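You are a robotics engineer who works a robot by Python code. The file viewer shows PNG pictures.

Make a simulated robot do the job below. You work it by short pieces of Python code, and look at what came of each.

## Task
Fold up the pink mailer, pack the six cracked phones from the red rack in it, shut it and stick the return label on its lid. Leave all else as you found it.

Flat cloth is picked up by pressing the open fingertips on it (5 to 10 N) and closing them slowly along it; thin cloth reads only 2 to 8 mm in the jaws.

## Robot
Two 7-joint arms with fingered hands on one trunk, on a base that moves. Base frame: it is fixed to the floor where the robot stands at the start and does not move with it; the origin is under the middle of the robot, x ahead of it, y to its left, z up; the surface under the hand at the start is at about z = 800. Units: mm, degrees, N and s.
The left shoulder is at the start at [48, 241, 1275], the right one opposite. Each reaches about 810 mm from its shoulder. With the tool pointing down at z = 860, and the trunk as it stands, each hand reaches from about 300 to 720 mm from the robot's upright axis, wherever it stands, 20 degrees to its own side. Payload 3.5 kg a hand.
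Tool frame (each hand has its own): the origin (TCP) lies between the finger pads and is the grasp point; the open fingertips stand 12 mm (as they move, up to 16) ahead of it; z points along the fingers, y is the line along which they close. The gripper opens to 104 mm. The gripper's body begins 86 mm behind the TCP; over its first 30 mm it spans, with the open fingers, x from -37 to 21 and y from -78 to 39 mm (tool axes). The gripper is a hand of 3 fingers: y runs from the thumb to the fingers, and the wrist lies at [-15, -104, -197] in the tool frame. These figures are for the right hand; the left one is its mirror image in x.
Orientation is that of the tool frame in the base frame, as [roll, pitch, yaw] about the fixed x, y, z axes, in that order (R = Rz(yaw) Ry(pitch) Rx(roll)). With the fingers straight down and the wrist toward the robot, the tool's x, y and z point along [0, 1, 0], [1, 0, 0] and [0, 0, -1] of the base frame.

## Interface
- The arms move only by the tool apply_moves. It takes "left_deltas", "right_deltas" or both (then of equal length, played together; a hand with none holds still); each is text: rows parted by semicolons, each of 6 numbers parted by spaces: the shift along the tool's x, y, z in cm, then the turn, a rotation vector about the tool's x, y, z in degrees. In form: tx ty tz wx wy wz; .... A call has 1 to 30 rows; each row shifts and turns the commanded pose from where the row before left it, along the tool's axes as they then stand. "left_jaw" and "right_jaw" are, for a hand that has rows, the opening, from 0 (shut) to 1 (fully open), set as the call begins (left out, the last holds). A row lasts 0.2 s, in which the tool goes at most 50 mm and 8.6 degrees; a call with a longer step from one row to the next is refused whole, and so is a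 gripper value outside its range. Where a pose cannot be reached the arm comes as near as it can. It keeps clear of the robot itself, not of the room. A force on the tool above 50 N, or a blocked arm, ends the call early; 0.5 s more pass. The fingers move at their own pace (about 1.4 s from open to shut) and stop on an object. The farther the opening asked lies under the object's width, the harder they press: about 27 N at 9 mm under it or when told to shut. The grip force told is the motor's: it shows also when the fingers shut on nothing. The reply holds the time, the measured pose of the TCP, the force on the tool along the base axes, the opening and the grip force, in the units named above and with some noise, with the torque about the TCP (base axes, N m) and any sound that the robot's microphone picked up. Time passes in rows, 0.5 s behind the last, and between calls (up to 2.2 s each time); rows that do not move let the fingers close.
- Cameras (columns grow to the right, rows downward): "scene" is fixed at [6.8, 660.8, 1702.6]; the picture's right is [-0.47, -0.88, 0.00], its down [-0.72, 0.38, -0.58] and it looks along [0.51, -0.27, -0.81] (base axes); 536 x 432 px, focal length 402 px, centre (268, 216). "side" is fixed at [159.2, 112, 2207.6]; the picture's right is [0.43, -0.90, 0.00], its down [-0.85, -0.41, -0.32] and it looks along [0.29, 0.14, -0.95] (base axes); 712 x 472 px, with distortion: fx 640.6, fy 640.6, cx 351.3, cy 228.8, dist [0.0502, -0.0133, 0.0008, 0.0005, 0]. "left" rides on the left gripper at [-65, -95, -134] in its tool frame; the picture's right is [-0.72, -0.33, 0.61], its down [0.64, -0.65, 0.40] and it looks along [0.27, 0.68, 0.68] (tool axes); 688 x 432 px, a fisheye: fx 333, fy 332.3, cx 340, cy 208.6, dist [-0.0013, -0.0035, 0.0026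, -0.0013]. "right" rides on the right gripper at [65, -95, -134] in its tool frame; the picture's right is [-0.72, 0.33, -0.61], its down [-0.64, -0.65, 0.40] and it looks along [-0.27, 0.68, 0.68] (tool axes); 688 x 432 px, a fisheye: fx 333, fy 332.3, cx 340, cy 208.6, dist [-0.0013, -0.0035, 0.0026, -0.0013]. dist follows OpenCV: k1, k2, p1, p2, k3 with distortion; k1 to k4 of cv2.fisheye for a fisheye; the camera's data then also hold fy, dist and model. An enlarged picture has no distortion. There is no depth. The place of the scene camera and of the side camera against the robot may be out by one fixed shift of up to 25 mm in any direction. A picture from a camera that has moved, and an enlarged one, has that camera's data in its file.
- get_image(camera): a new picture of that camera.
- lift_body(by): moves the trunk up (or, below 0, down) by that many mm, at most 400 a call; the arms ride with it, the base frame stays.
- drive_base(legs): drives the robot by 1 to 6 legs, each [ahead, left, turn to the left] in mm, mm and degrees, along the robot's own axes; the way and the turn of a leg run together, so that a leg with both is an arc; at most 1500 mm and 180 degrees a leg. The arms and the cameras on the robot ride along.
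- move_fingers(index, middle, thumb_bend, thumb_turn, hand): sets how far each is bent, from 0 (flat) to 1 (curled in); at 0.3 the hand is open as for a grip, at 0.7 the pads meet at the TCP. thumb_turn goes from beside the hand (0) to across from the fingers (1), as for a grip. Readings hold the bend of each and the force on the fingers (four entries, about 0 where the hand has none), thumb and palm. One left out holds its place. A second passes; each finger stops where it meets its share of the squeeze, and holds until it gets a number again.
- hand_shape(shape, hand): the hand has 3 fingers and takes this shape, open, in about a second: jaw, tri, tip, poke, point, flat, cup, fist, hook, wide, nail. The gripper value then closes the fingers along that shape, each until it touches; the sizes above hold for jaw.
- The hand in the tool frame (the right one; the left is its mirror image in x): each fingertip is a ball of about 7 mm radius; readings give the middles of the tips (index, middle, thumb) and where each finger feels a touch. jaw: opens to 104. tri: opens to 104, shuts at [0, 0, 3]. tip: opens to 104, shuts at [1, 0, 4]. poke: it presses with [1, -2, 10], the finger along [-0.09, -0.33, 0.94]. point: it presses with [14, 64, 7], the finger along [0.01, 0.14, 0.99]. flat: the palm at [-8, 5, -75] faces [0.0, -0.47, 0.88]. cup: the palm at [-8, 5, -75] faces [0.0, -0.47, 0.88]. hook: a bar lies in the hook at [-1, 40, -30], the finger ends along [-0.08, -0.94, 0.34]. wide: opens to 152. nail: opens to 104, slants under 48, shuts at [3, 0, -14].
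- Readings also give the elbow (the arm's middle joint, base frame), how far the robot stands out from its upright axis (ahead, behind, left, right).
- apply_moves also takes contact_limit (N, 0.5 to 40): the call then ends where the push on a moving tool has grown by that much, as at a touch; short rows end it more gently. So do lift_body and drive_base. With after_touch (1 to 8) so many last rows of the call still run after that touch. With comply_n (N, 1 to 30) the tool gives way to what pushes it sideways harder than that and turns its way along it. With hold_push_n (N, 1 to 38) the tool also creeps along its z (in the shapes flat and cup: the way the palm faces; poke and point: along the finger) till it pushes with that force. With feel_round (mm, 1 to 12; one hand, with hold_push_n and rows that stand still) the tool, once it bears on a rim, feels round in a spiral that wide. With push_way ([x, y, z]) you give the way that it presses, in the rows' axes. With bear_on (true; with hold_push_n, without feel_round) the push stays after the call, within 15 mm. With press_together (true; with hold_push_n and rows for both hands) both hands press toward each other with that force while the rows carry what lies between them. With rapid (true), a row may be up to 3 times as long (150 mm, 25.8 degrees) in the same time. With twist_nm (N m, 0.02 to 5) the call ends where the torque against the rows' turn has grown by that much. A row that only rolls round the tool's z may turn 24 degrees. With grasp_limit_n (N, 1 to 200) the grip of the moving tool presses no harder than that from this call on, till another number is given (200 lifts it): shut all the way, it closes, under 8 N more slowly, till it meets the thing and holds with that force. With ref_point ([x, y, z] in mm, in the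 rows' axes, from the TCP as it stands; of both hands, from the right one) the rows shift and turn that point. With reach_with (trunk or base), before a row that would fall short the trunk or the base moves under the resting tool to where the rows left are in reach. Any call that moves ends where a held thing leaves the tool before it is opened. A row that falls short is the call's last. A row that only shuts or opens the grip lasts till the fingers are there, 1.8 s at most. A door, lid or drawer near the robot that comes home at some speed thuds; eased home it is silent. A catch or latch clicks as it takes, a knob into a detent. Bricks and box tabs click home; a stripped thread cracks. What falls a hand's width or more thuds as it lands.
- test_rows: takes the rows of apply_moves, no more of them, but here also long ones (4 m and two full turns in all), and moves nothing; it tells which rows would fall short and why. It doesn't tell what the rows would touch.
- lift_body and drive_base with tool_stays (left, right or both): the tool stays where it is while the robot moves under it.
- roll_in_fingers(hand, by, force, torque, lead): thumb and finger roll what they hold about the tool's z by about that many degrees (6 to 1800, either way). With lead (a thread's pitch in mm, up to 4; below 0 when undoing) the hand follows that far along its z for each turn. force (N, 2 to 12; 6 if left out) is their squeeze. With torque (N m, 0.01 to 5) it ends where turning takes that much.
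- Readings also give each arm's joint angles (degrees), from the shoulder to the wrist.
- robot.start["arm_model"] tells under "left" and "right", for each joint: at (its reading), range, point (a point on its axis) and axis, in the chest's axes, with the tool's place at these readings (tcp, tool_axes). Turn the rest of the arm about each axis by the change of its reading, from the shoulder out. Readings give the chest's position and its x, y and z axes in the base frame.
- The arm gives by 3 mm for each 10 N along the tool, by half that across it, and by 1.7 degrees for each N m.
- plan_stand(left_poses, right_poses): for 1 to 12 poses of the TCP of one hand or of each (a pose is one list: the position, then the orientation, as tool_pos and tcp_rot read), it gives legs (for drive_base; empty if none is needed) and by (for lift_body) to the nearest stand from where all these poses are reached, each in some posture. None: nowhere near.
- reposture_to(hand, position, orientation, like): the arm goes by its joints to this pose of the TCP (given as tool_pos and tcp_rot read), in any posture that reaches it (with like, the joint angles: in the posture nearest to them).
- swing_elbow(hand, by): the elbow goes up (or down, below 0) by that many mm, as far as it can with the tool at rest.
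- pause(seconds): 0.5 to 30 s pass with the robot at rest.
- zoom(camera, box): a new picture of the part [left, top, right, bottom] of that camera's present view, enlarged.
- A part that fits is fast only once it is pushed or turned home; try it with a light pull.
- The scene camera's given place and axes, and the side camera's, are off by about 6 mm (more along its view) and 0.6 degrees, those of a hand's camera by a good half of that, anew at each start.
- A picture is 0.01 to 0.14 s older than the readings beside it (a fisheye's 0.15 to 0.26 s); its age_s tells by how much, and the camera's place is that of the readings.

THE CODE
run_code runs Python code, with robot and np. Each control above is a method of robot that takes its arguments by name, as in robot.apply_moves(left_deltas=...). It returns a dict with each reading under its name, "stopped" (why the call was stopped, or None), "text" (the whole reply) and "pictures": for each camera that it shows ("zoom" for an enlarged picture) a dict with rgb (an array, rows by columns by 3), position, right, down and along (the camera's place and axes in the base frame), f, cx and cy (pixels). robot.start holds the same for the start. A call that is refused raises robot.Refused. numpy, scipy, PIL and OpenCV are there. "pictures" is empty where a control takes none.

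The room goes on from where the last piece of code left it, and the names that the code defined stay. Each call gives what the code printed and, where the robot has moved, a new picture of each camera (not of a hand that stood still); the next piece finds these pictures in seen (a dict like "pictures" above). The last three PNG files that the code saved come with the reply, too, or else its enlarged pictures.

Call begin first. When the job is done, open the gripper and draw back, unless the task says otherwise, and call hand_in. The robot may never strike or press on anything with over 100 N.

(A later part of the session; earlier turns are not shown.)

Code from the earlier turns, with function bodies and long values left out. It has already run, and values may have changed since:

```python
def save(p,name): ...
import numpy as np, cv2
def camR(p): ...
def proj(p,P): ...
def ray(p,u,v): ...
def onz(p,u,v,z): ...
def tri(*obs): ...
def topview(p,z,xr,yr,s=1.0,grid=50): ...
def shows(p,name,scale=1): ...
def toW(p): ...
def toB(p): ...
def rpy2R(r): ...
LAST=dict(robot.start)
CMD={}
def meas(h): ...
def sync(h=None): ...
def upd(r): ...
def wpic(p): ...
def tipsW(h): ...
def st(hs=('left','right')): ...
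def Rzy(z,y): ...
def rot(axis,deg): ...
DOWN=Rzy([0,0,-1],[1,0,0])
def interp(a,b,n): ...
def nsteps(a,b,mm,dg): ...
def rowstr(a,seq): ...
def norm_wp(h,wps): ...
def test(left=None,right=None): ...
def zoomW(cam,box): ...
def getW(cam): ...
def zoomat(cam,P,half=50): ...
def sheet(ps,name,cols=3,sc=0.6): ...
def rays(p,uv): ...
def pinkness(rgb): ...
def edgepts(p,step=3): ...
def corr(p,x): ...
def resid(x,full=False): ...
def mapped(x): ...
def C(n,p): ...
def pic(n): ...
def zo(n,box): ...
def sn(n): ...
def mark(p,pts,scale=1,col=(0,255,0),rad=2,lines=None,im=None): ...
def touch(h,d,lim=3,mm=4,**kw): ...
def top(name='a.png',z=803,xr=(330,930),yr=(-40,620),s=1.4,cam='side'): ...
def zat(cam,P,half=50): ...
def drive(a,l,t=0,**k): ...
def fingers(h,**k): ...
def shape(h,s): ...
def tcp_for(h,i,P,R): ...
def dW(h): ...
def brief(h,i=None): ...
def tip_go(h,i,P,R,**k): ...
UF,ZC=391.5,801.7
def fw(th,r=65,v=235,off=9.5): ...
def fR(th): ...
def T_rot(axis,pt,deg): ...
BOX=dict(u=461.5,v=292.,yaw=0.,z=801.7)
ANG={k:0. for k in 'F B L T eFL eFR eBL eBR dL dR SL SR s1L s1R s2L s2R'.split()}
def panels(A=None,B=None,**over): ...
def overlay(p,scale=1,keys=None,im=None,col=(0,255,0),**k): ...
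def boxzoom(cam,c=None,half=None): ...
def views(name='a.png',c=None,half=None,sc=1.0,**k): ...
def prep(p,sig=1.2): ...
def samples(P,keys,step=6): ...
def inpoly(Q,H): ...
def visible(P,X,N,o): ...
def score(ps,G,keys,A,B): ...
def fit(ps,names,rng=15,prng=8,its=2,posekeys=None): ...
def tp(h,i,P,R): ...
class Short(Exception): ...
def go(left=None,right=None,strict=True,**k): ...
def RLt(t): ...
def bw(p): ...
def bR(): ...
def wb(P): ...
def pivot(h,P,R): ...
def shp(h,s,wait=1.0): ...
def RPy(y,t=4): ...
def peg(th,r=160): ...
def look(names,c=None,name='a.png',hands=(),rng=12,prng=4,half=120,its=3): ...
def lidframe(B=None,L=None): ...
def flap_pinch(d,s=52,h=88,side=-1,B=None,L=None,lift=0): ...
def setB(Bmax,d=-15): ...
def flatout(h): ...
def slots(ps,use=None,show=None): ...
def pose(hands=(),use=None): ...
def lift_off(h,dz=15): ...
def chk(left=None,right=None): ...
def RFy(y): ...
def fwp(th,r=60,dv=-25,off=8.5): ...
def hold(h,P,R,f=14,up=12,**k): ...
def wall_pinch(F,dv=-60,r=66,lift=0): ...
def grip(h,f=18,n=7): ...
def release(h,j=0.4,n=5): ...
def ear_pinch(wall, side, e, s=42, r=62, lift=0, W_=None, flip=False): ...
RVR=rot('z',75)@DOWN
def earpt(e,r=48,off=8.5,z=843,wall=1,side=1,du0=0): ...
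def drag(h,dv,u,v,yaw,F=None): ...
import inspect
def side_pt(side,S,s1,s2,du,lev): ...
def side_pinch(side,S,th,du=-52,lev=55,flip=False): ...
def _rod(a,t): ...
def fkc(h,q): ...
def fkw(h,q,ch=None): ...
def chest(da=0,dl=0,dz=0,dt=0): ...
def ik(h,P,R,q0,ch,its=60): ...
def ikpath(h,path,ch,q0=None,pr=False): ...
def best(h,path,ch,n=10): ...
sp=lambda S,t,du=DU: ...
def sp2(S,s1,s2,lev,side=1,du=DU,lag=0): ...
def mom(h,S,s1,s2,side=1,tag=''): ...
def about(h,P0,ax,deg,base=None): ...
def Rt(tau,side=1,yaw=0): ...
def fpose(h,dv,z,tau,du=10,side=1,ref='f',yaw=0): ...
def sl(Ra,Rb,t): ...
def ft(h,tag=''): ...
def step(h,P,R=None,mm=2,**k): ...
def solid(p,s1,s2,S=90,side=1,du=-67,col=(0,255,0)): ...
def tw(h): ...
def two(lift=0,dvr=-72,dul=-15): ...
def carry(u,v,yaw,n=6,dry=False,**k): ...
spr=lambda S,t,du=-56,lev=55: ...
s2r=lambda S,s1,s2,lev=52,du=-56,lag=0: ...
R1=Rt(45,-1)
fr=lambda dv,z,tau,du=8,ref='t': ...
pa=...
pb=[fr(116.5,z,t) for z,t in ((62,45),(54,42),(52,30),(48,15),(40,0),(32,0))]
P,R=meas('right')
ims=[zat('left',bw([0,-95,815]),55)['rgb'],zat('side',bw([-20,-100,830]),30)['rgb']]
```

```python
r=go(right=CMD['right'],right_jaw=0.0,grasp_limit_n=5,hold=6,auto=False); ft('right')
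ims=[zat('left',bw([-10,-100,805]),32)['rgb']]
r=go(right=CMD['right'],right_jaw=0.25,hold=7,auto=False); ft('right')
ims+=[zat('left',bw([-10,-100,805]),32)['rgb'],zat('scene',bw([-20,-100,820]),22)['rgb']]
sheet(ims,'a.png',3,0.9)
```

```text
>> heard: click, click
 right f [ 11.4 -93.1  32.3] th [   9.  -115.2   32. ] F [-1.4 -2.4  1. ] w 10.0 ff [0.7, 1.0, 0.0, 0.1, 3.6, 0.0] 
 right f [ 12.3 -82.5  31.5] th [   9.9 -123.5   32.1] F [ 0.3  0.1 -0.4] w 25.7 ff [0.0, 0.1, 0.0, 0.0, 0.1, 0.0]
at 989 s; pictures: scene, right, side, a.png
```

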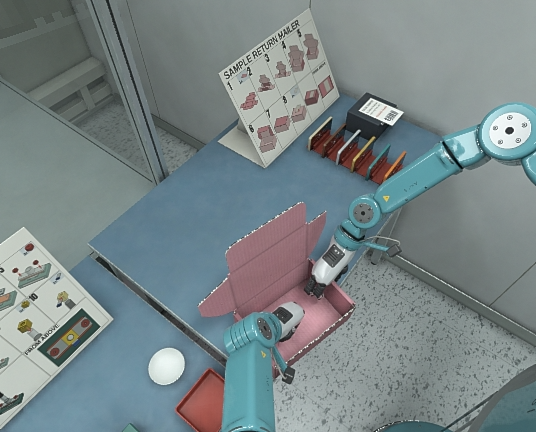

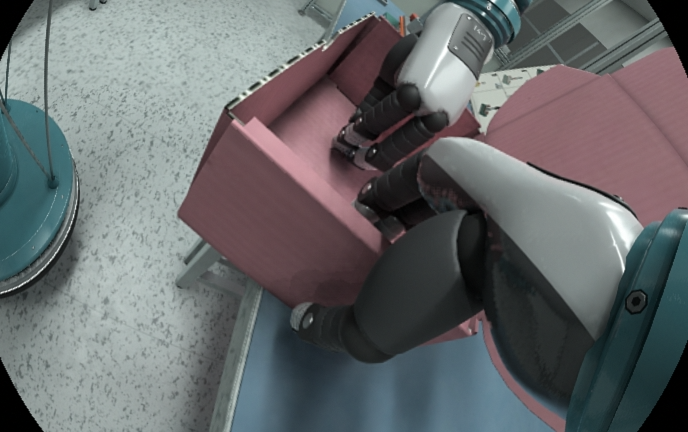

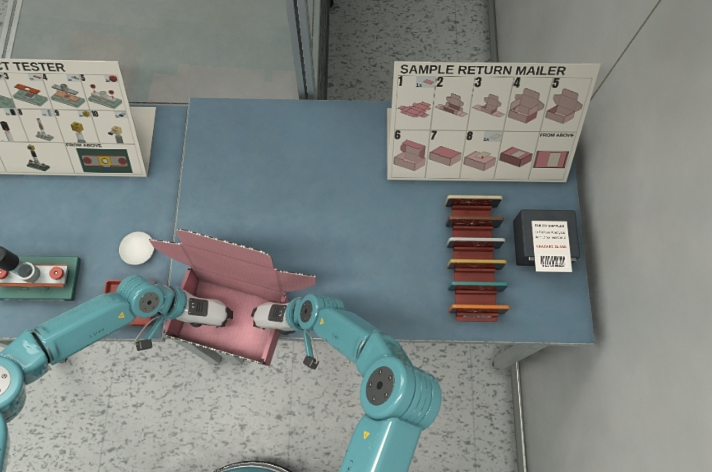

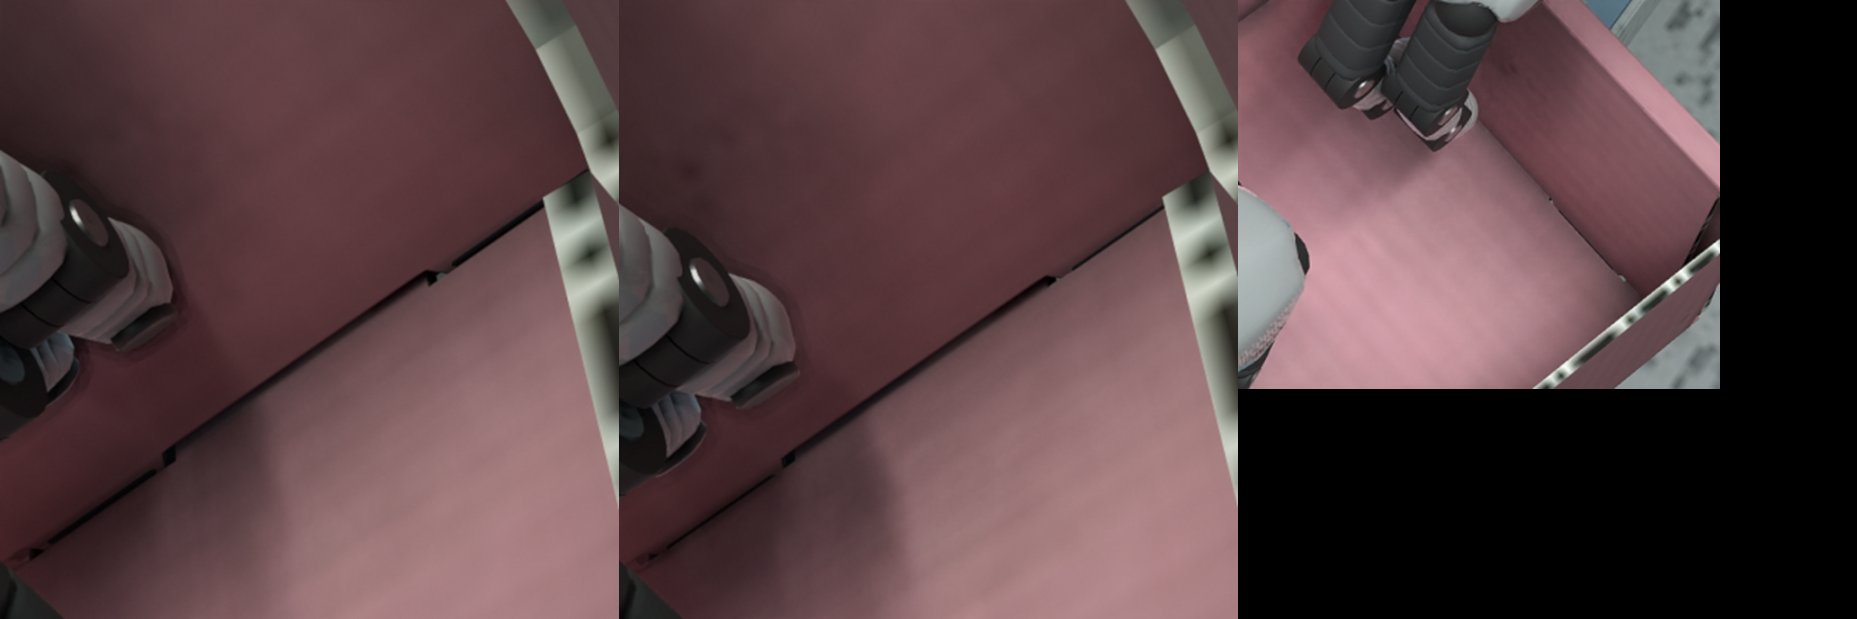

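```python
lift_off('left',40)
go(left=[(bw([-10,32,925]),None),(bw([5,107,925]),Rt(0))],left_jaw=0.3,mm=15,hold=2)
go(left=(bw([5,107,ZC+50]),Rt(0)),right=(bw([5,-106,ZC+50]),Rt(0,-1)),mm=8,hold=2); ft('left'); ft('right')
go(left=CMD['left'],right=CMD['right'],left_jaw=0.0,right_jaw=0.0,grasp_limit_n=9,hold=9); ft('left'); ft('right')
Ls,Rs=carry(485,295,0); chk(left=Ls,right=Rs)
go(left=Ls,right=Rs,mm=6,dg=2,hold=2,auto=False); BOX.update(u=485,v=295,yaw=0); ft('left'); ft('right')
p0=(meas('left')[0]+meas('right')[0])/2
drive(50,-95); p1=(meas('left')[0]+meas('right')[0])/2
BOX['u']+=p1[0]-p0[0]; BOX['v']+=p1[1]-p0[1]; ft('left'); ft('right')
go(left=CMD['left'],right=CMD['right'],left_jaw=0.3,right_jaw=0.3,hold=6,auto=False)
go(left=(CMD['left'][0]+[0,0,70],None),right=(CMD['right'][0]+[0,0,70],None),mm=10,hold=3)
ANG.update(SR=89,s1R=88,s2R=92,B=86)
CB=[540,200,900]
look(['u','v','yaw','F','B','L'],name=None,hands=('left','right'),rng=5,prng=8)
look(['u','v','yaw','F','B','L','SL','SR','dR','dL'],name='a.png',hands=('left','right'),rng=4,prng=3)
```

```text
left f [ 8.2 85.2 45.6] th [  6.1 132.2  47.3] F [-0.7  0.  -0.2] w 31.6 ff [0.0, 0.0, 0.0, 0.0, 0.1, 0.1] 
 right f [  6.  -86.2  45.5] th [   3.5 -127.3   45.9] F [-0.8 -0.2 -0.6] w 25.7 ff [0.0, 0.0, 0.0, 0.1, 0.0, 0.0] 
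 left f [ 8.1 96.4 46.3] th [  6.4 116.8  48.3] F [ 0.6 -1.   0.2] w 7.9 ff [5.0, 2.0, 0.0, 0.0, 6.7, 0.0] 
 right f [  6.6 -94.5  48.1] th [   4.1 -115.5   48.2] F [0.2 0.6 0.5] w 8.1 ff [4.8, 2.3, 0.1, 0.1, 6.7, 0.0] 
 left f [ 5.2 95.3 47.2] th [  2.2 115.5  47.8] F [ 0.3 -1.1  0.2] w 6.9 ff [6.0, 2.1, 0.0, 0.0, 7.1, 0.1] 
 right f [  8.4 -96.3  48.4] th [   5.9 -117.3   48.4] F [-0.3  1.  -0.4] w 8.1 ff [5.1, 2.5, 0.1, 0.1, 6.9, 0.0] 
base [-31.57 238.98] 0.3 None
 left f [ 6.  95.1 45.9] th [  3.  115.2  46.5] F [ 0.3 -1.6 -0.1] w 6.9 ff [6.0, 1.9, 0.0, 0.1, 7.2, 0.0] 
 right f [  7.6 -96.1  48.2] th [   5.1 -117.    48.2] F [0.  0.  0.3] w 8.1 ff [5.1, 2.4, 0.0, 0.0, 7.0, 0.1] 
{'u': 535.9, 'v': 199.1, 'yaw': 0.2, 'z': 801.7} {'F': 86.1, 'B': 86.5, 'L': -1.2, 'eFL': 84.4, 'eFR': 78.1, 'eBL': 80.0, 'eBR': 84.8, 'dR': -14.0, 'SL': 88.1, 'SR': 89, 's1L': 85, 's1R': 88, 's2L': 95, 's2R': 92}
{'u': 536.0, 'v': 199.4, 'yaw': 0.2, 'z': 801.7} {'F': 86.1, 'B': 86.2, 'L': -0.8, 'eFL': 84.4, 'eFR': 78.1, 'eBL': 80.0, 'eBR': 84.8, 'dL': 0.3, 'dR': -15.1, 'SL': 88.9, 'SR': 88.4, 's1L': 85, 's1R': 88, 's2L': 95, 's2R': 92}
at 1008 s; pictures: scene, right, left, side, a.png
```

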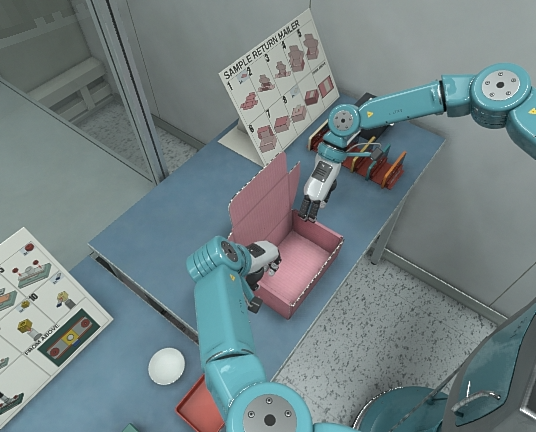

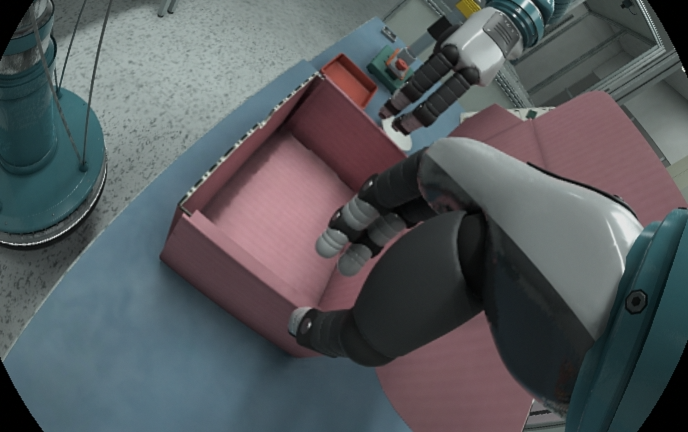

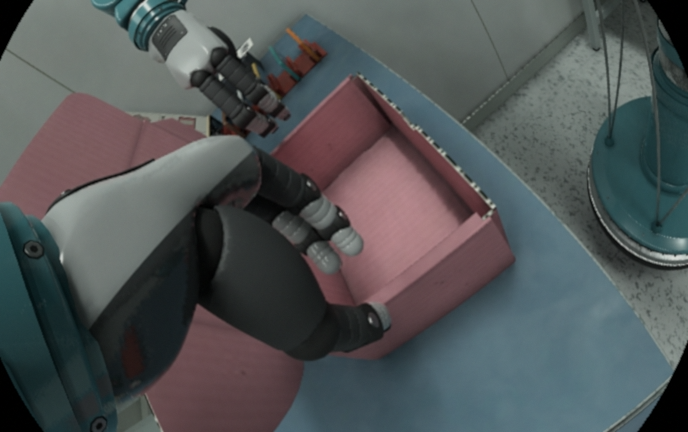

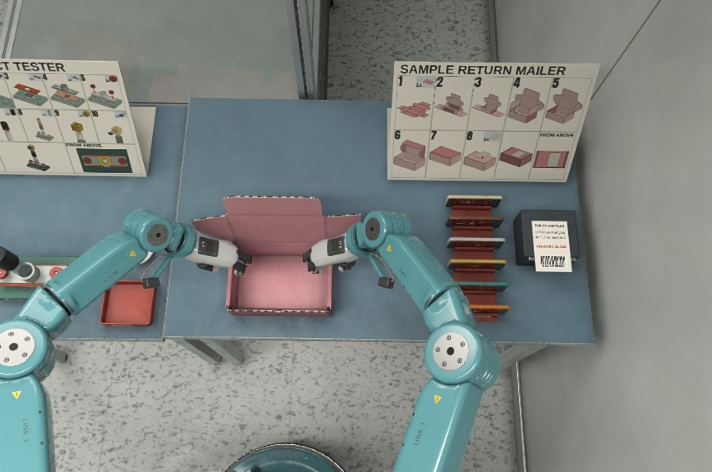

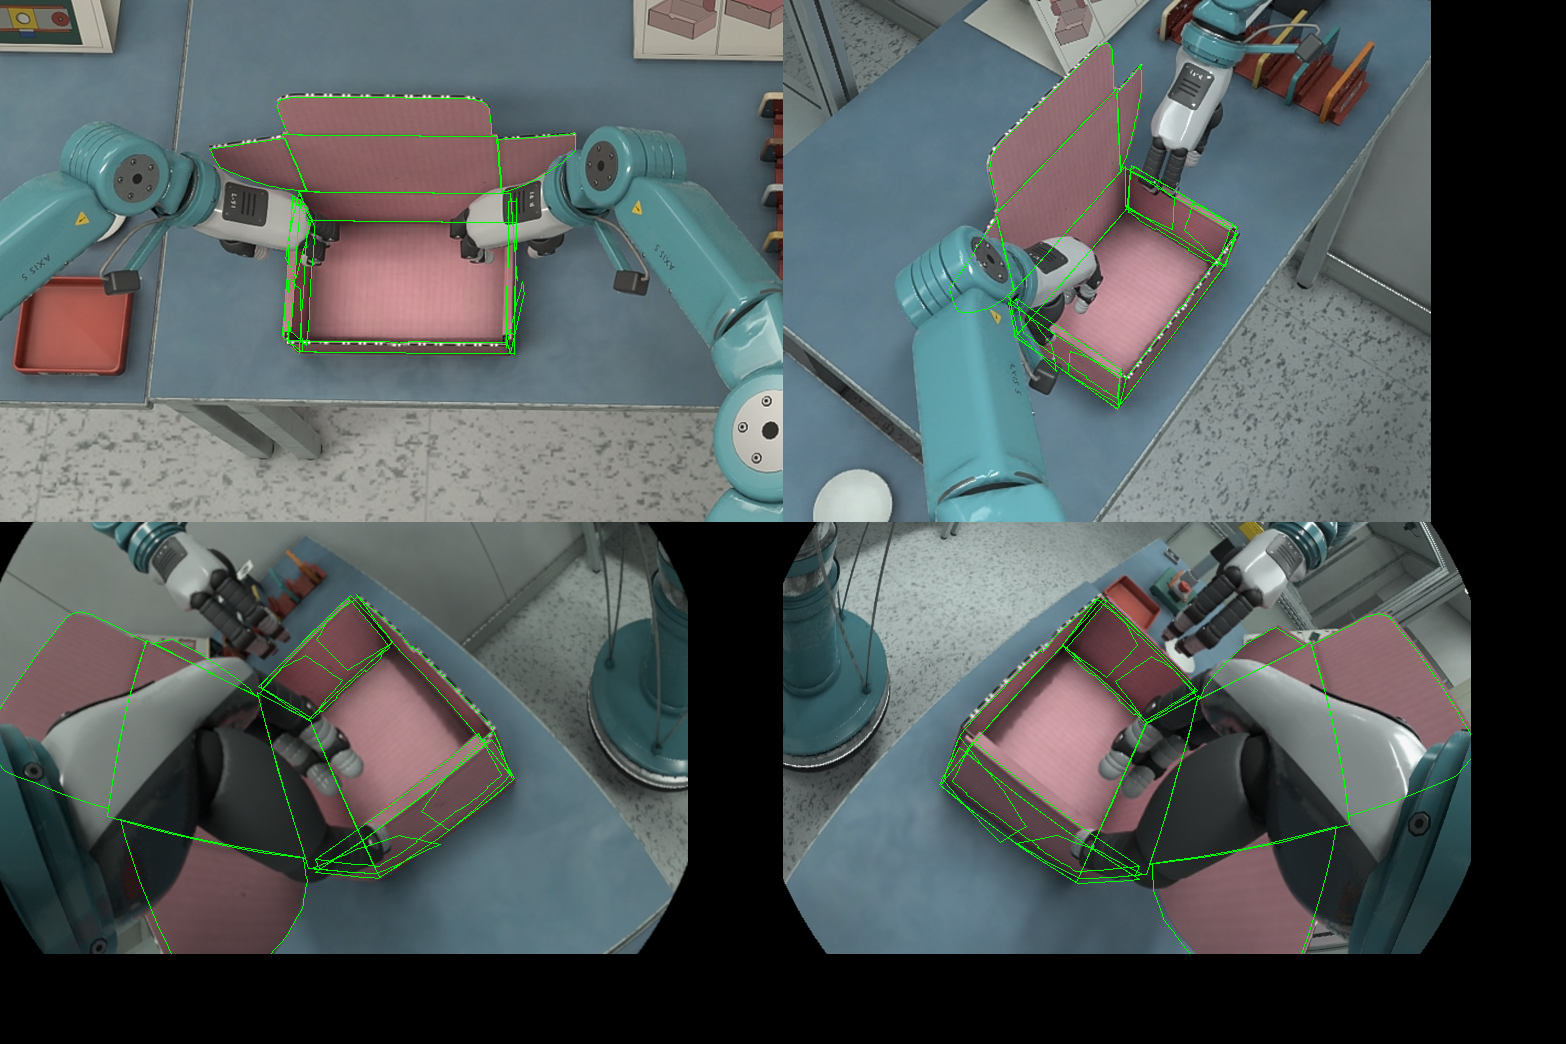

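```python
ims=[zat('right',bw([-30,100,805]),30)['rgb'],zat('left',bw([-30,-100,805]),30)['rgb'],zat('right',bw([-66,106,880]),22)['rgb'],zat('left',bw([-66,-106,880]),22)['rgb']]
sheet(ims,'a.png',2,1.0)
```

```text
at 1008 s; pictures: a.png
```

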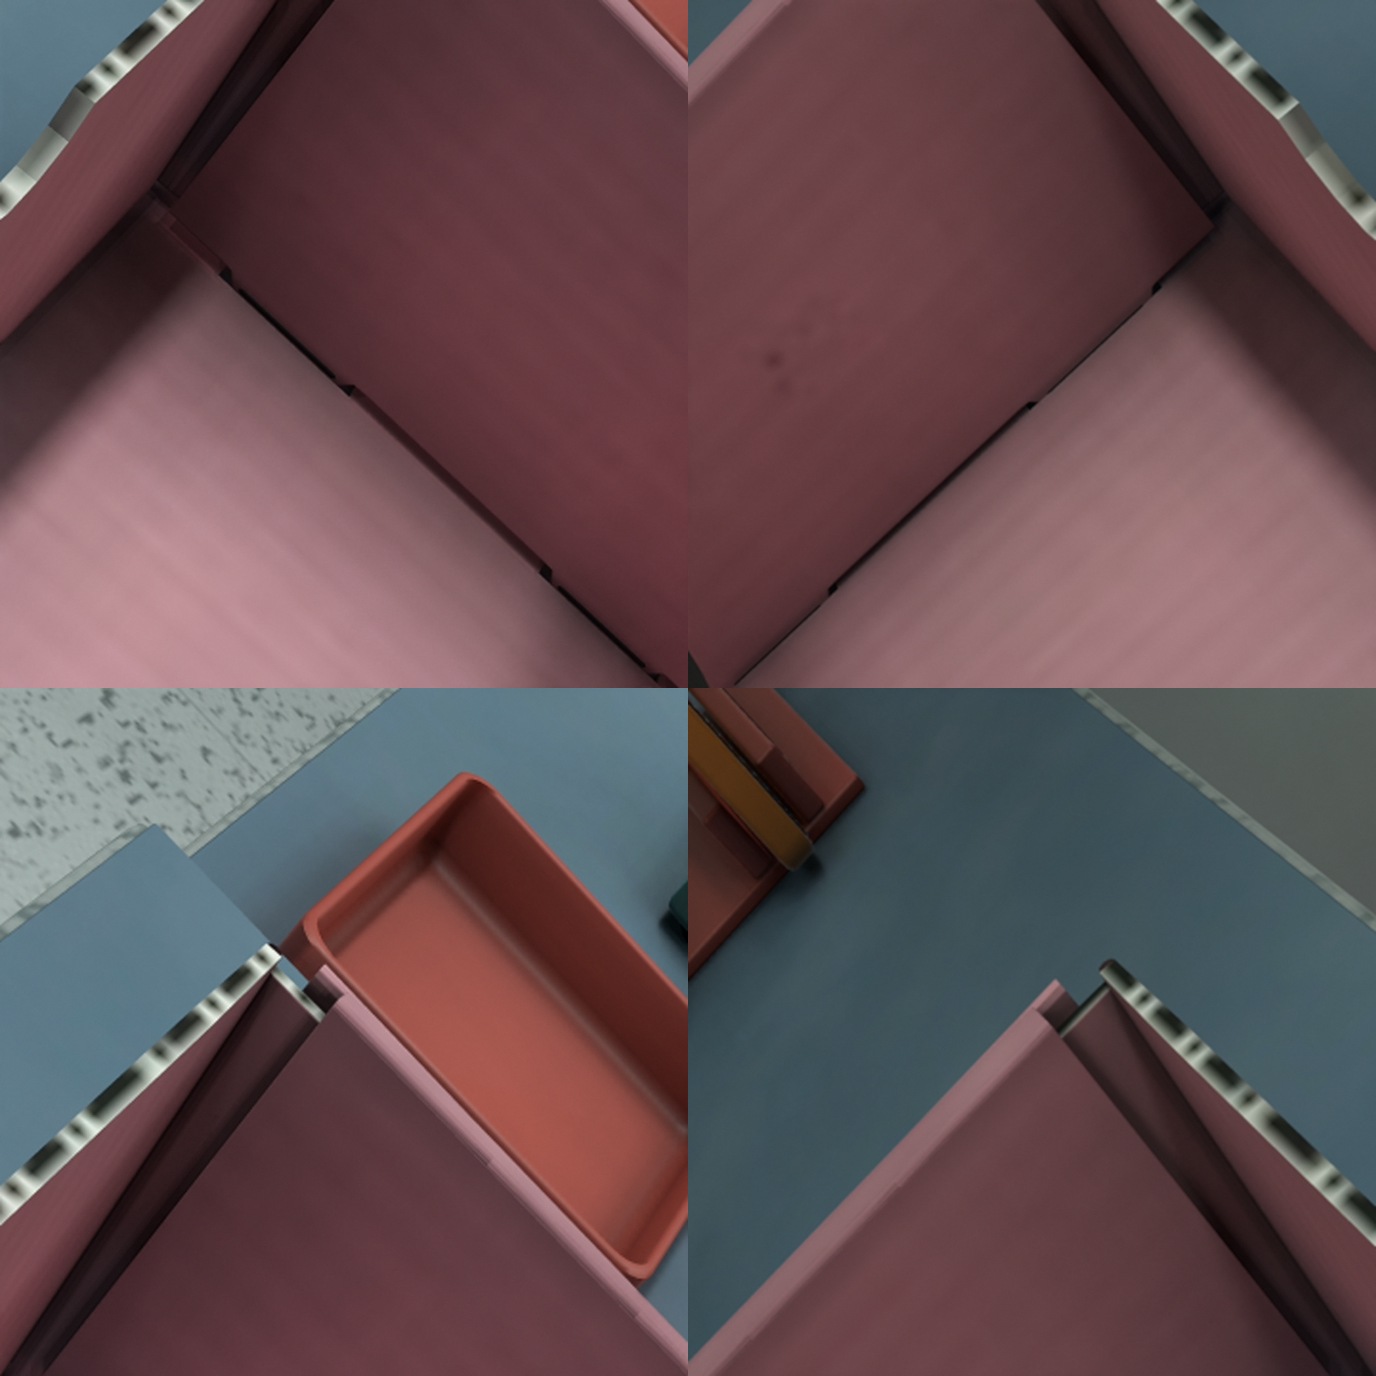

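```python
go(right=(bw([-10,-35,925]),bR()@RVR),right_jaw=0.0,grasp_limit_n=18,mm=15,hold=5)
hold('right',bw([-10,-35,815]),bR()@RVR,16)
go(left=fpose('left',103,108,0,du=0,ref='t'),left_jaw=0.2,grasp_limit_n=200,mm=8,hold=4)
go(left=fpose('left',103,98,0,du=0,ref='t'),mm=4,hold=3); ft('left')
p=zat('right',bw([0,103,888]),30); q=zat('side',bw([0,103,888]),20)
ims=[solid(p,88,92,89,du=-1)]
touch('left',[0,0,-12],3,2,quiet=True); ft('left'); print(tw('left'))
ims.append(zat('right',bw([0,103,888]),30)['rgb']); ims.append(zat('scene',bw([0,103,888]),20)['rgb']); sheet(ims,'a.png',3,0.8)
```

```text
right tcp [526.82 166.26 813.9 ] F [-2.36 -3.43 17.3 ] ff [0.0, 0.1, 0.0, 0.0, 0.0, 0.0] 
dev left [-1.65  2.75 -1.8 ]
 left f [ 0.8 71.3 95.3] th [ -1.7 105.8  96.3] F [-0.1  0.   0. ] w 18.7 ff [0.0, 0.0, 0.1, 0.0, 0.1, 0.0] 
 left f [ 2.  69.7 94.2] th [ -0.4 104.2  95.2] F [ 0.4  0.4 -0.1] w 20.9 ff [0.0, 0.0, 0.0, 0.0, 0.0, 0.0] stopped in row 4 (left hand): the force on the tool changed by as much as was asked; the commanded pose now lies on the row's line, as far along as the tool got
[[-6.9, 80.2, 95.0], [11.4, 81.3, 93.4], [-2.3, 90.4, 94.6]]
at 1022 s; pictures: scene, right, left, side, a.png
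```

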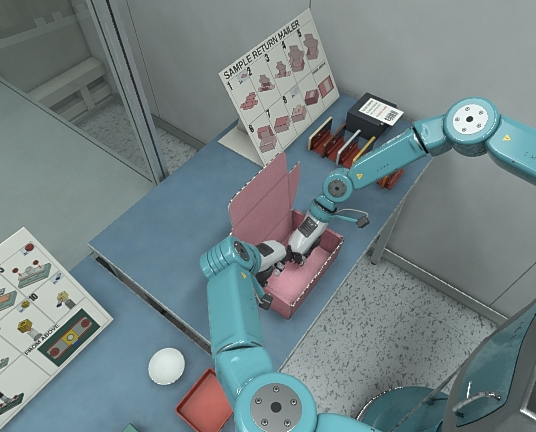

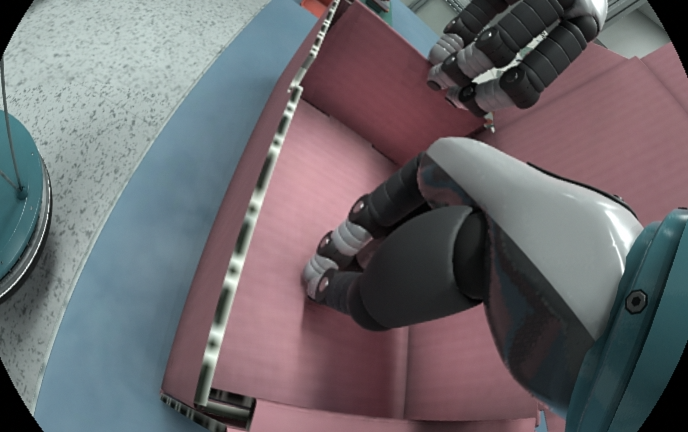

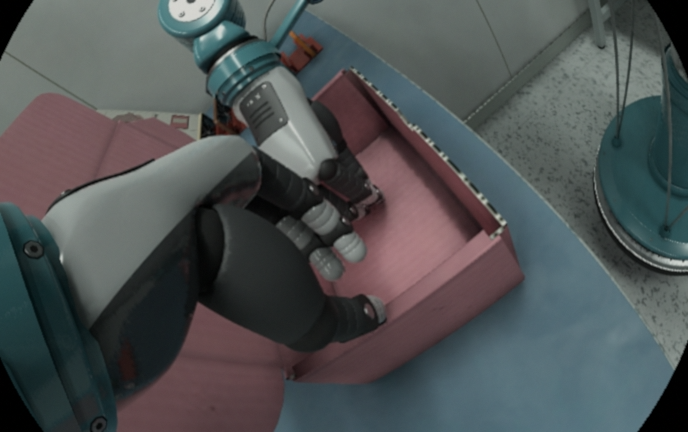

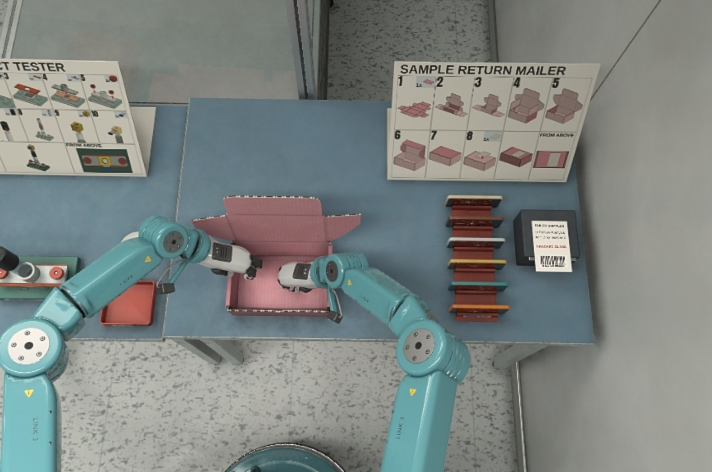

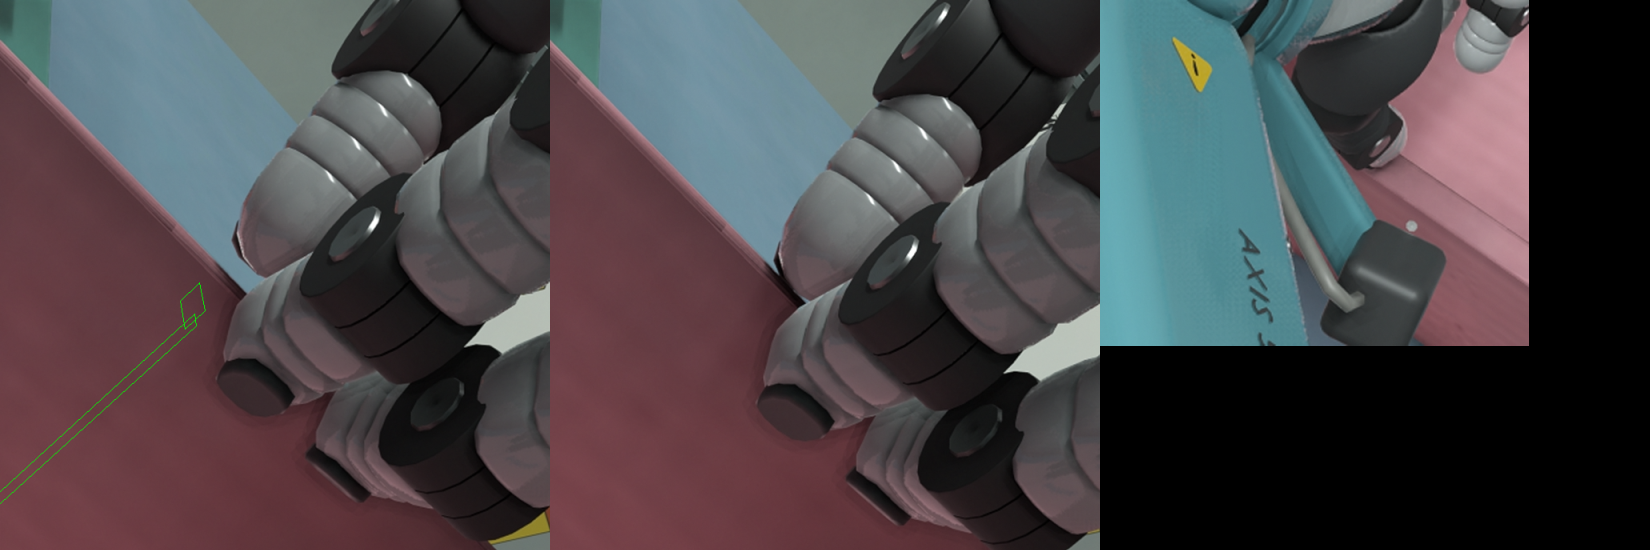

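```python
ims=[zat('right',bw([-30,100,805]),25)['rgb']]
sync('left'); go(left=(CMD['left'][0]+[0,-1.2,0],None),mm=1,hold=2,auto=False)
for f in (12,22,30):
    r=go(left=CMD['left'],hold=8,hold_push_n=f,push_way=[0,0,1],auto=False); ft('left',f); print(tw('left'))
    if LAST['stopped'] or wb(tipsW('left')[2])[1]<98 : break
ims.append(zat('right',bw([-30,100,805]),25)['rgb'])
r=go(left=CMD['left'],hold=6,hold_push_n=6,push_way=[0,0,1],auto=False)
sync('left'); go(left=(CMD['left'][0]+[0,0,30],None),mm=4,hold=3,auto=False)
ims.append(zat('right',bw([-30,100,805]),25)['rgb']); sheet(ims,'a.png',3,0.9)
```

```text
12 left f [ 2.1 67.8 91.9] th [ -0.1 103.   93.1] F [-1.2  3.6 12.6] w 20.2 ff [0.0, 0.1, 0.1, 0.0, 12.7, 0.0] 
[None, None, [-5.0, 106.6, 83.6]]
>> heard: click, click
22 left f [ 2.4 67.5 92. ] th [ -0.3 102.5  92. ] F [-4.   3.3 24.5] w 18.3 ff [0.0, 0.0, 0.0, 0.0, 25.0, 0.0] 
[None, None, [-3.8, 106.3, 83.8]]
30 left f [ 2.3 67.3 91.2] th [  0.8 102.8  92.6] F [-3.9  5.2 29.9] w 21.2 ff [0.1, 0.0, 0.0, 0.0, 31.4, 0.0] 
[None, None, [-4.0, 106.2, 82.6]]
at 1034 s; pictures: scene, left, side, a.png
```

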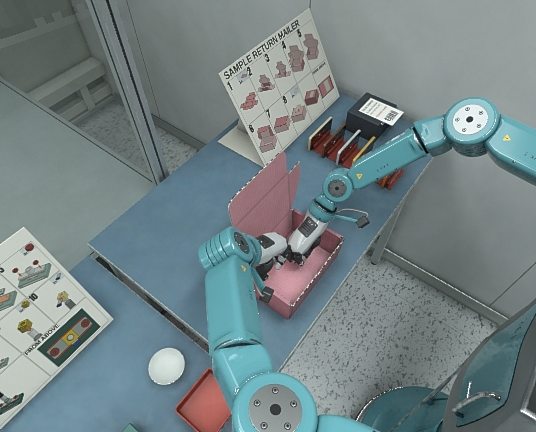

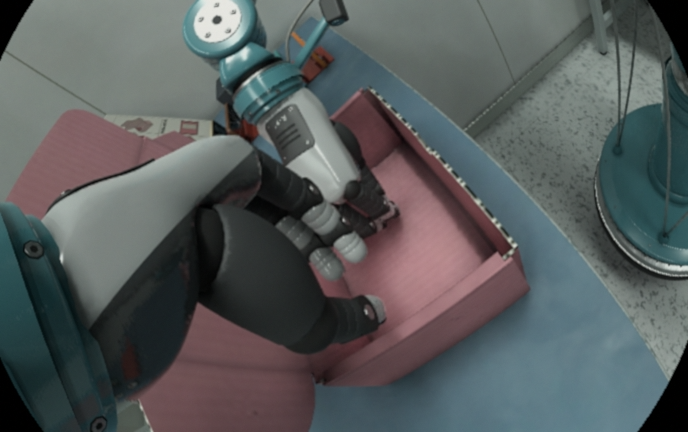

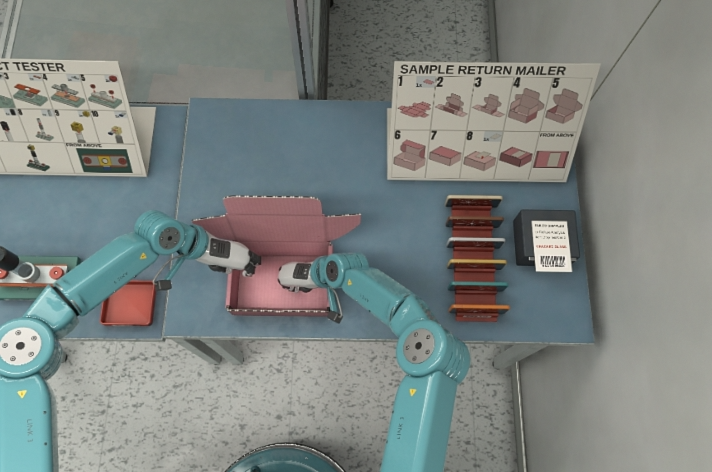

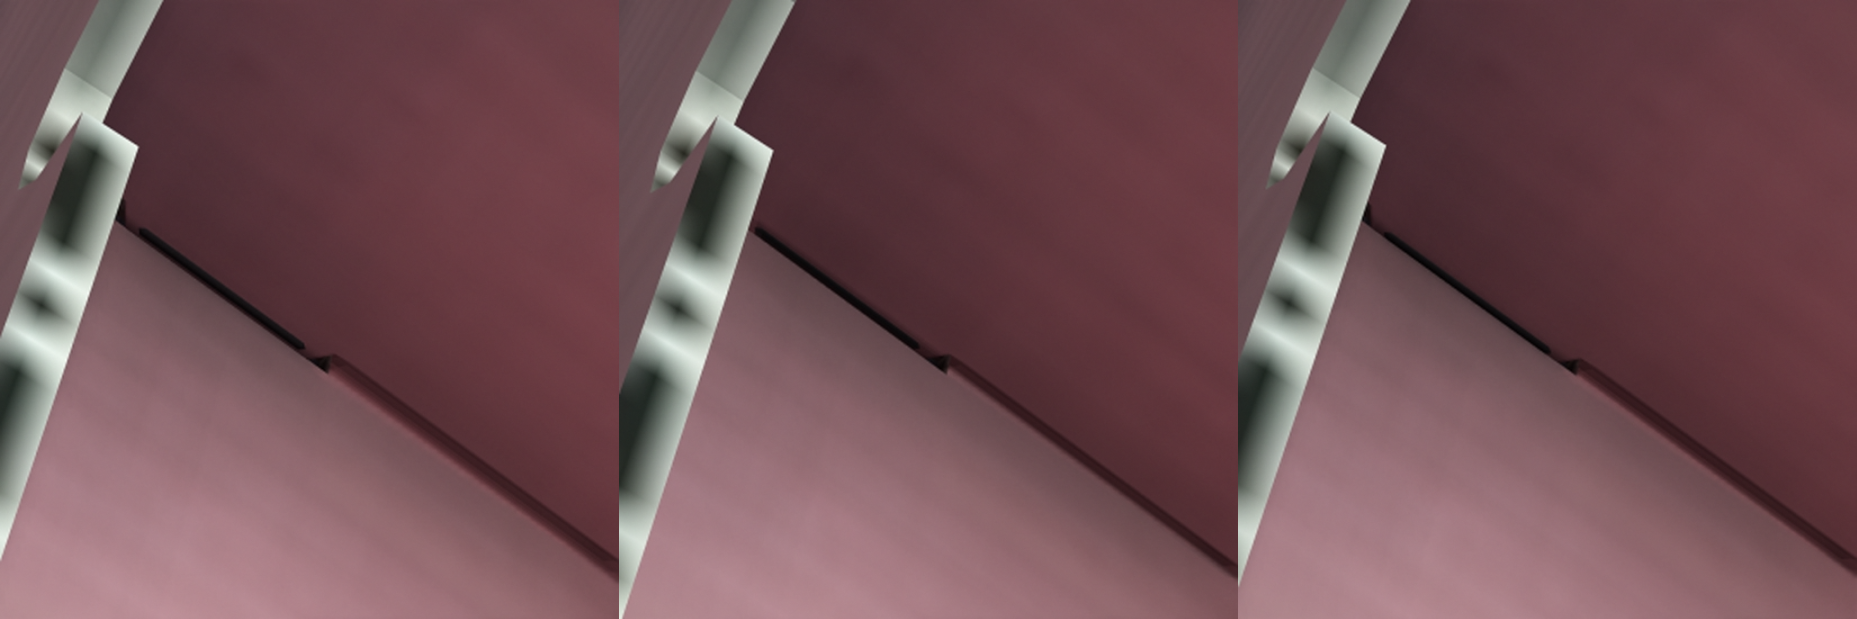

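```python
ims=[zat('right',bw([-28,100,805]),12)['rgb']]
go(left=fpose('left',99,104,0,du=0,ref='t'),mm=4,hold=2); go(left=fpose('left',99,99,0,du=0,ref='t'),mm=3,hold=3); ft('left')
touch('left',[0,0,-10],3,2,quiet=True); ft('left'); print(tw('left'))
for f in (8,15,24,32):
    r=go(left=CMD['left'],hold=7,hold_push_n=f,push_way=[0,0,1],auto=False); ft('left',f); print(tw('left'))
    if LAST['stopped'] or wb(tipsW('left')[2])[1]<94.5 : break
ims.append(zat('right',bw([-28,100,805]),12)['rgb'])
r=go(left=CMD['left'],hold=6,hold_push_n=6,push_way=[0,0,1],auto=False)
sync('left'); go(left=(CMD['left'][0]+[0,0,20],None),mm=4,hold=3,auto=False)
ims.append(zat('right',bw([-28,100,805]),12)['rgb']); sheet(ims,'a.png',3,0.9)
```

```text
left f [ 1.5 63.3 99.8] th [-0.6 98.4 99.9] F [-0.5  0.  -0.4] w 20.6 ff [0.0, 0.0, 0.1, 0.0, 0.0, 0.0] 
 left f [ 2.8 64.4 92.1] th [ 0.7 99.5 92.2] F [ 1.2 -0.5  0. ] w 20.6 ff [0.0, 0.0, 0.0, 0.1, 0.2, 0.0] stopped in row 6 (left hand): the force on the tool changed by as much as was asked; the commanded pose now lies on the row's line, as far along as the tool got
[None, None, [-1.1, 103.5, 83.2]]
8 left f [ 2.  61.5 86.5] th [-0.5 95.2 87.5] F [-0.4 -5.8  6.3] w 19.6 ff [0.1, 0.0, 0.0, 0.0, 8.9, 0.0] 
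[None, None, [-4.1, 103.0, 84.6]]
>> heard: click, click
15 left f [ 3.3 60.3 74.5] th [ 0.4 95.8 74.9] F [ -0.  -10.5   7.4] w 19.1 ff [0.1, 0.0, 0.1, 0.1, 12.5, 0.1] 
[None, None, [1.1, 108.0, 83.1]]
>> heard: click, click
24 left f [ 3.5 57.3 69.3] th [ 0.5 92.8 70.1] F [  0.1 -12.7  20.9] w 20.6 ff [0.2, 0.0, 0.0, 0.0, 23.9, 0.1] 
[None, None, [0.7, 107.6, 83.8]]
dev left [-1.03  2.79 -2.6 ]
at 1048 s; pictures: scene, right, left, side, a.png
```

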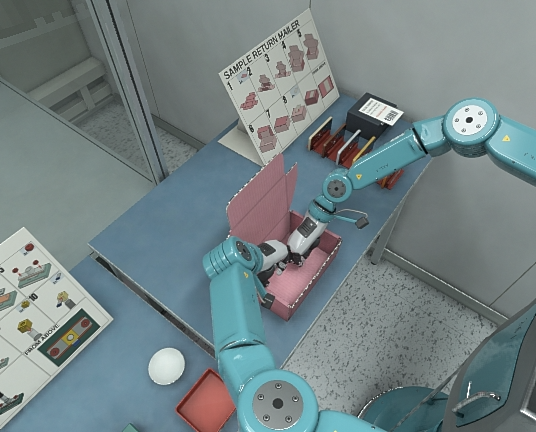

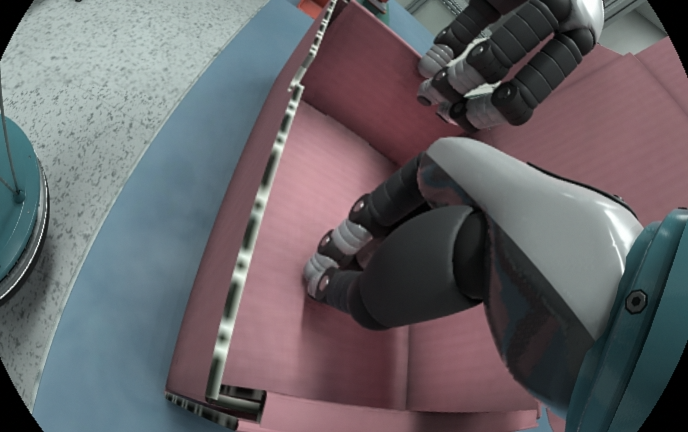

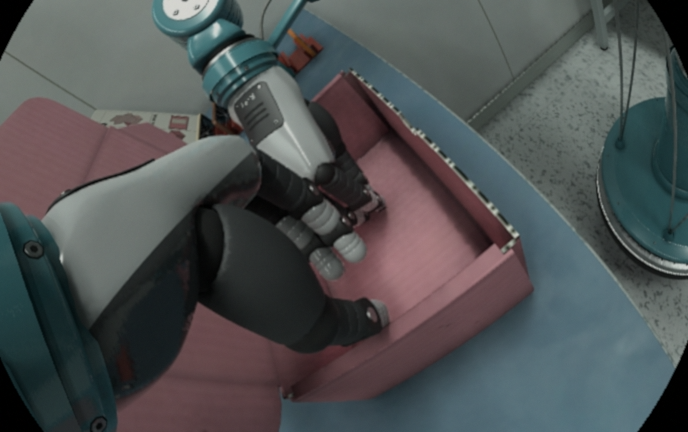

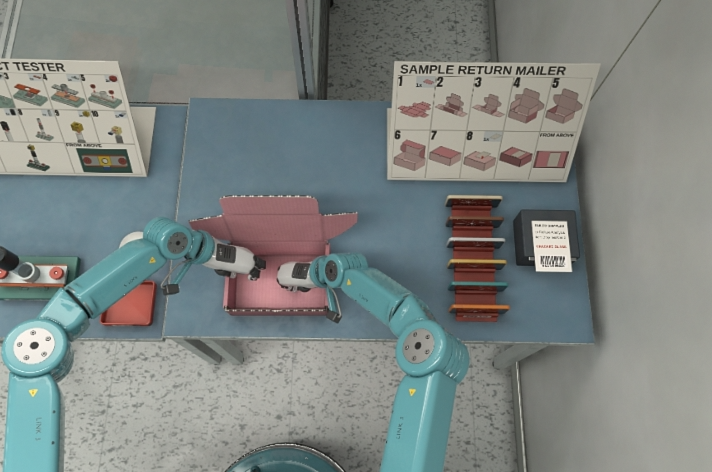

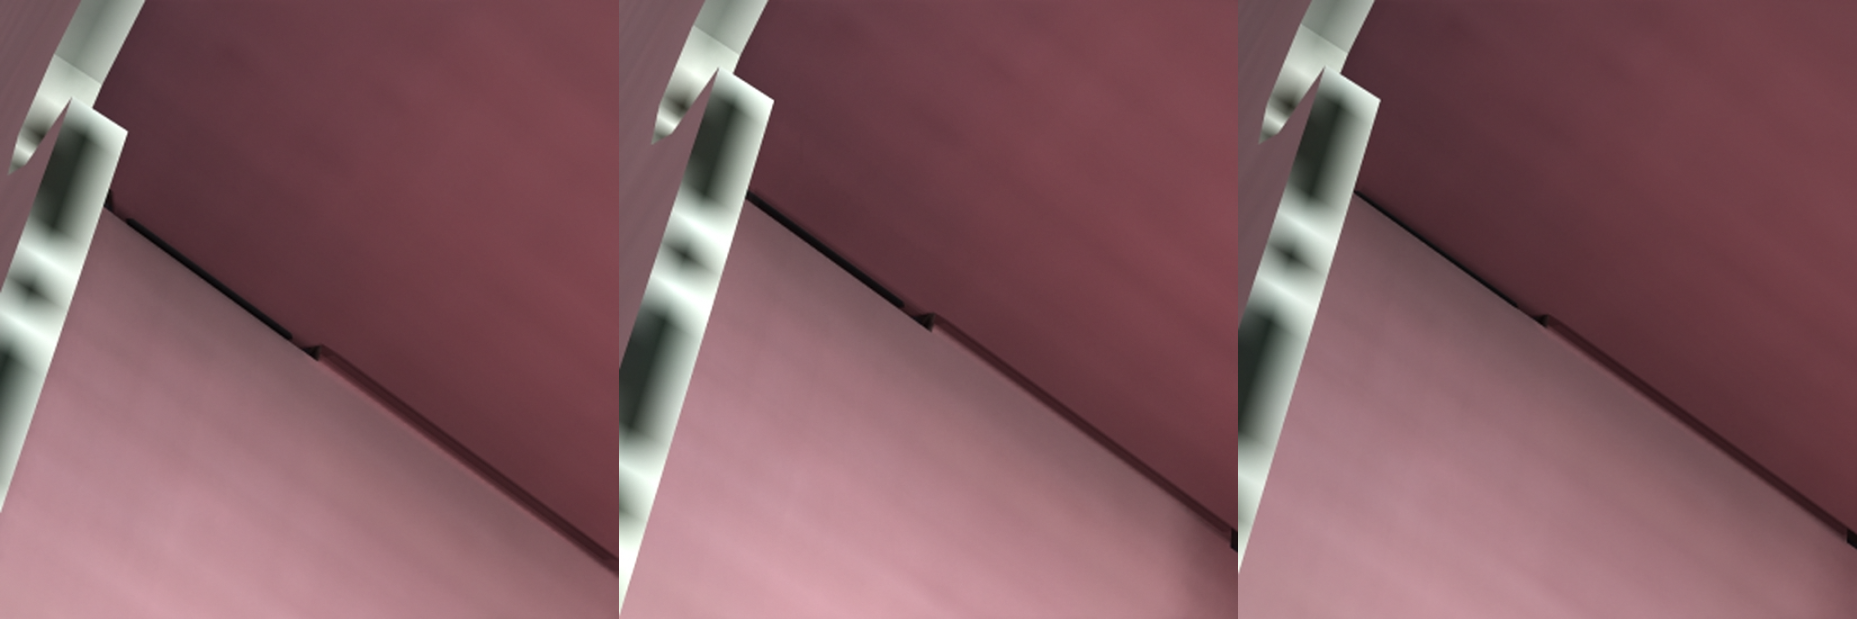

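```python
go(left=(CMD['left'][0]+[0,0,40],None),mm=8)
lift_off('right',30); go(right=(CMD['right'][0]+[0,0,90],None),mm=15)
pl=[(bw([-70,150,950]),sl(Rt(0),DOWN,0.5))]; prr=[(np.array([430,20,960.]),sl(bR()@RVR,DOWN,0.7))]
chk(left=pl,right=prr); go(left=pl,right=prr,hold=2)
look(['u','v','yaw','F','B','L'],name=None,hands=('left','right'),rng=5,prng=8)
look(['u','v','yaw','F','B','L','SL','SR'],name=None,hands=('left','right'),rng=4,prng=3)
p=pic('side'); print([onz(p,x,y,0) for x,y in ((516,350),(521,460))], onz(p,594,343,800),onz(p,575,190,800))
a=zat('side',[600,-205,850],72); b=zat('scene',[600,-205,850],62)
shows(a,'a.png',1.6); shows(b,'b.png',1.9)
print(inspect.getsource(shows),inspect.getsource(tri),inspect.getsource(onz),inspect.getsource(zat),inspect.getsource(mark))
```

```text
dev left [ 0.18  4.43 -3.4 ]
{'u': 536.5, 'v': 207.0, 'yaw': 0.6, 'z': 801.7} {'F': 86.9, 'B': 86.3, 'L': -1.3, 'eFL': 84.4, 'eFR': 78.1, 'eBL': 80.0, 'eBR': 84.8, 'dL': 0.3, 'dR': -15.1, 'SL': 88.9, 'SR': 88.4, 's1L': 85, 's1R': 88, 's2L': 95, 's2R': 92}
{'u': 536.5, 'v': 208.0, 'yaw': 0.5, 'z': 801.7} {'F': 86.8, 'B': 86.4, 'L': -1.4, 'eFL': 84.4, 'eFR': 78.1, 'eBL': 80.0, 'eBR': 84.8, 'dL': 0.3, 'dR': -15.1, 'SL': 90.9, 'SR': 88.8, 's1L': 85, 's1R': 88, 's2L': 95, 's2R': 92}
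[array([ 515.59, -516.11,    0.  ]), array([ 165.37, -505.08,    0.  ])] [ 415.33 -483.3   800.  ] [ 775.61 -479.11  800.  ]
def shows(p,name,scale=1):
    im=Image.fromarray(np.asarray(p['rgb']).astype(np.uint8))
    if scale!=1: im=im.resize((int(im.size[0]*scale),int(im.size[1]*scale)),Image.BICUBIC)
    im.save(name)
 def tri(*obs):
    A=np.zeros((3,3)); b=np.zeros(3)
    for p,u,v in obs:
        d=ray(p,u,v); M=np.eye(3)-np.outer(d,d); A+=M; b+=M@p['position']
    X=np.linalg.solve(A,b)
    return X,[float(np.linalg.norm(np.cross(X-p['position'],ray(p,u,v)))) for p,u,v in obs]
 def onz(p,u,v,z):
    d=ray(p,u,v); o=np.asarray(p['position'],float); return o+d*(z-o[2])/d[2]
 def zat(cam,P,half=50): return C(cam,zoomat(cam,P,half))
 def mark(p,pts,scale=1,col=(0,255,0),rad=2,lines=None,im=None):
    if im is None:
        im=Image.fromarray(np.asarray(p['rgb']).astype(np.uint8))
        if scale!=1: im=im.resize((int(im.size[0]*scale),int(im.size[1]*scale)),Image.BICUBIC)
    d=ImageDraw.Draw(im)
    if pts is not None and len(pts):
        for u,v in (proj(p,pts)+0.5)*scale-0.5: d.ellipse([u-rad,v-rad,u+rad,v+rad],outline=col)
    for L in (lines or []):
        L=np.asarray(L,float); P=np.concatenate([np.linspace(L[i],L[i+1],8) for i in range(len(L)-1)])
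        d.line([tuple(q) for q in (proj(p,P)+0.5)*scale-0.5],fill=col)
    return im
at 1059 s; pictures: scene, right, left, side, a.png, b.png
```

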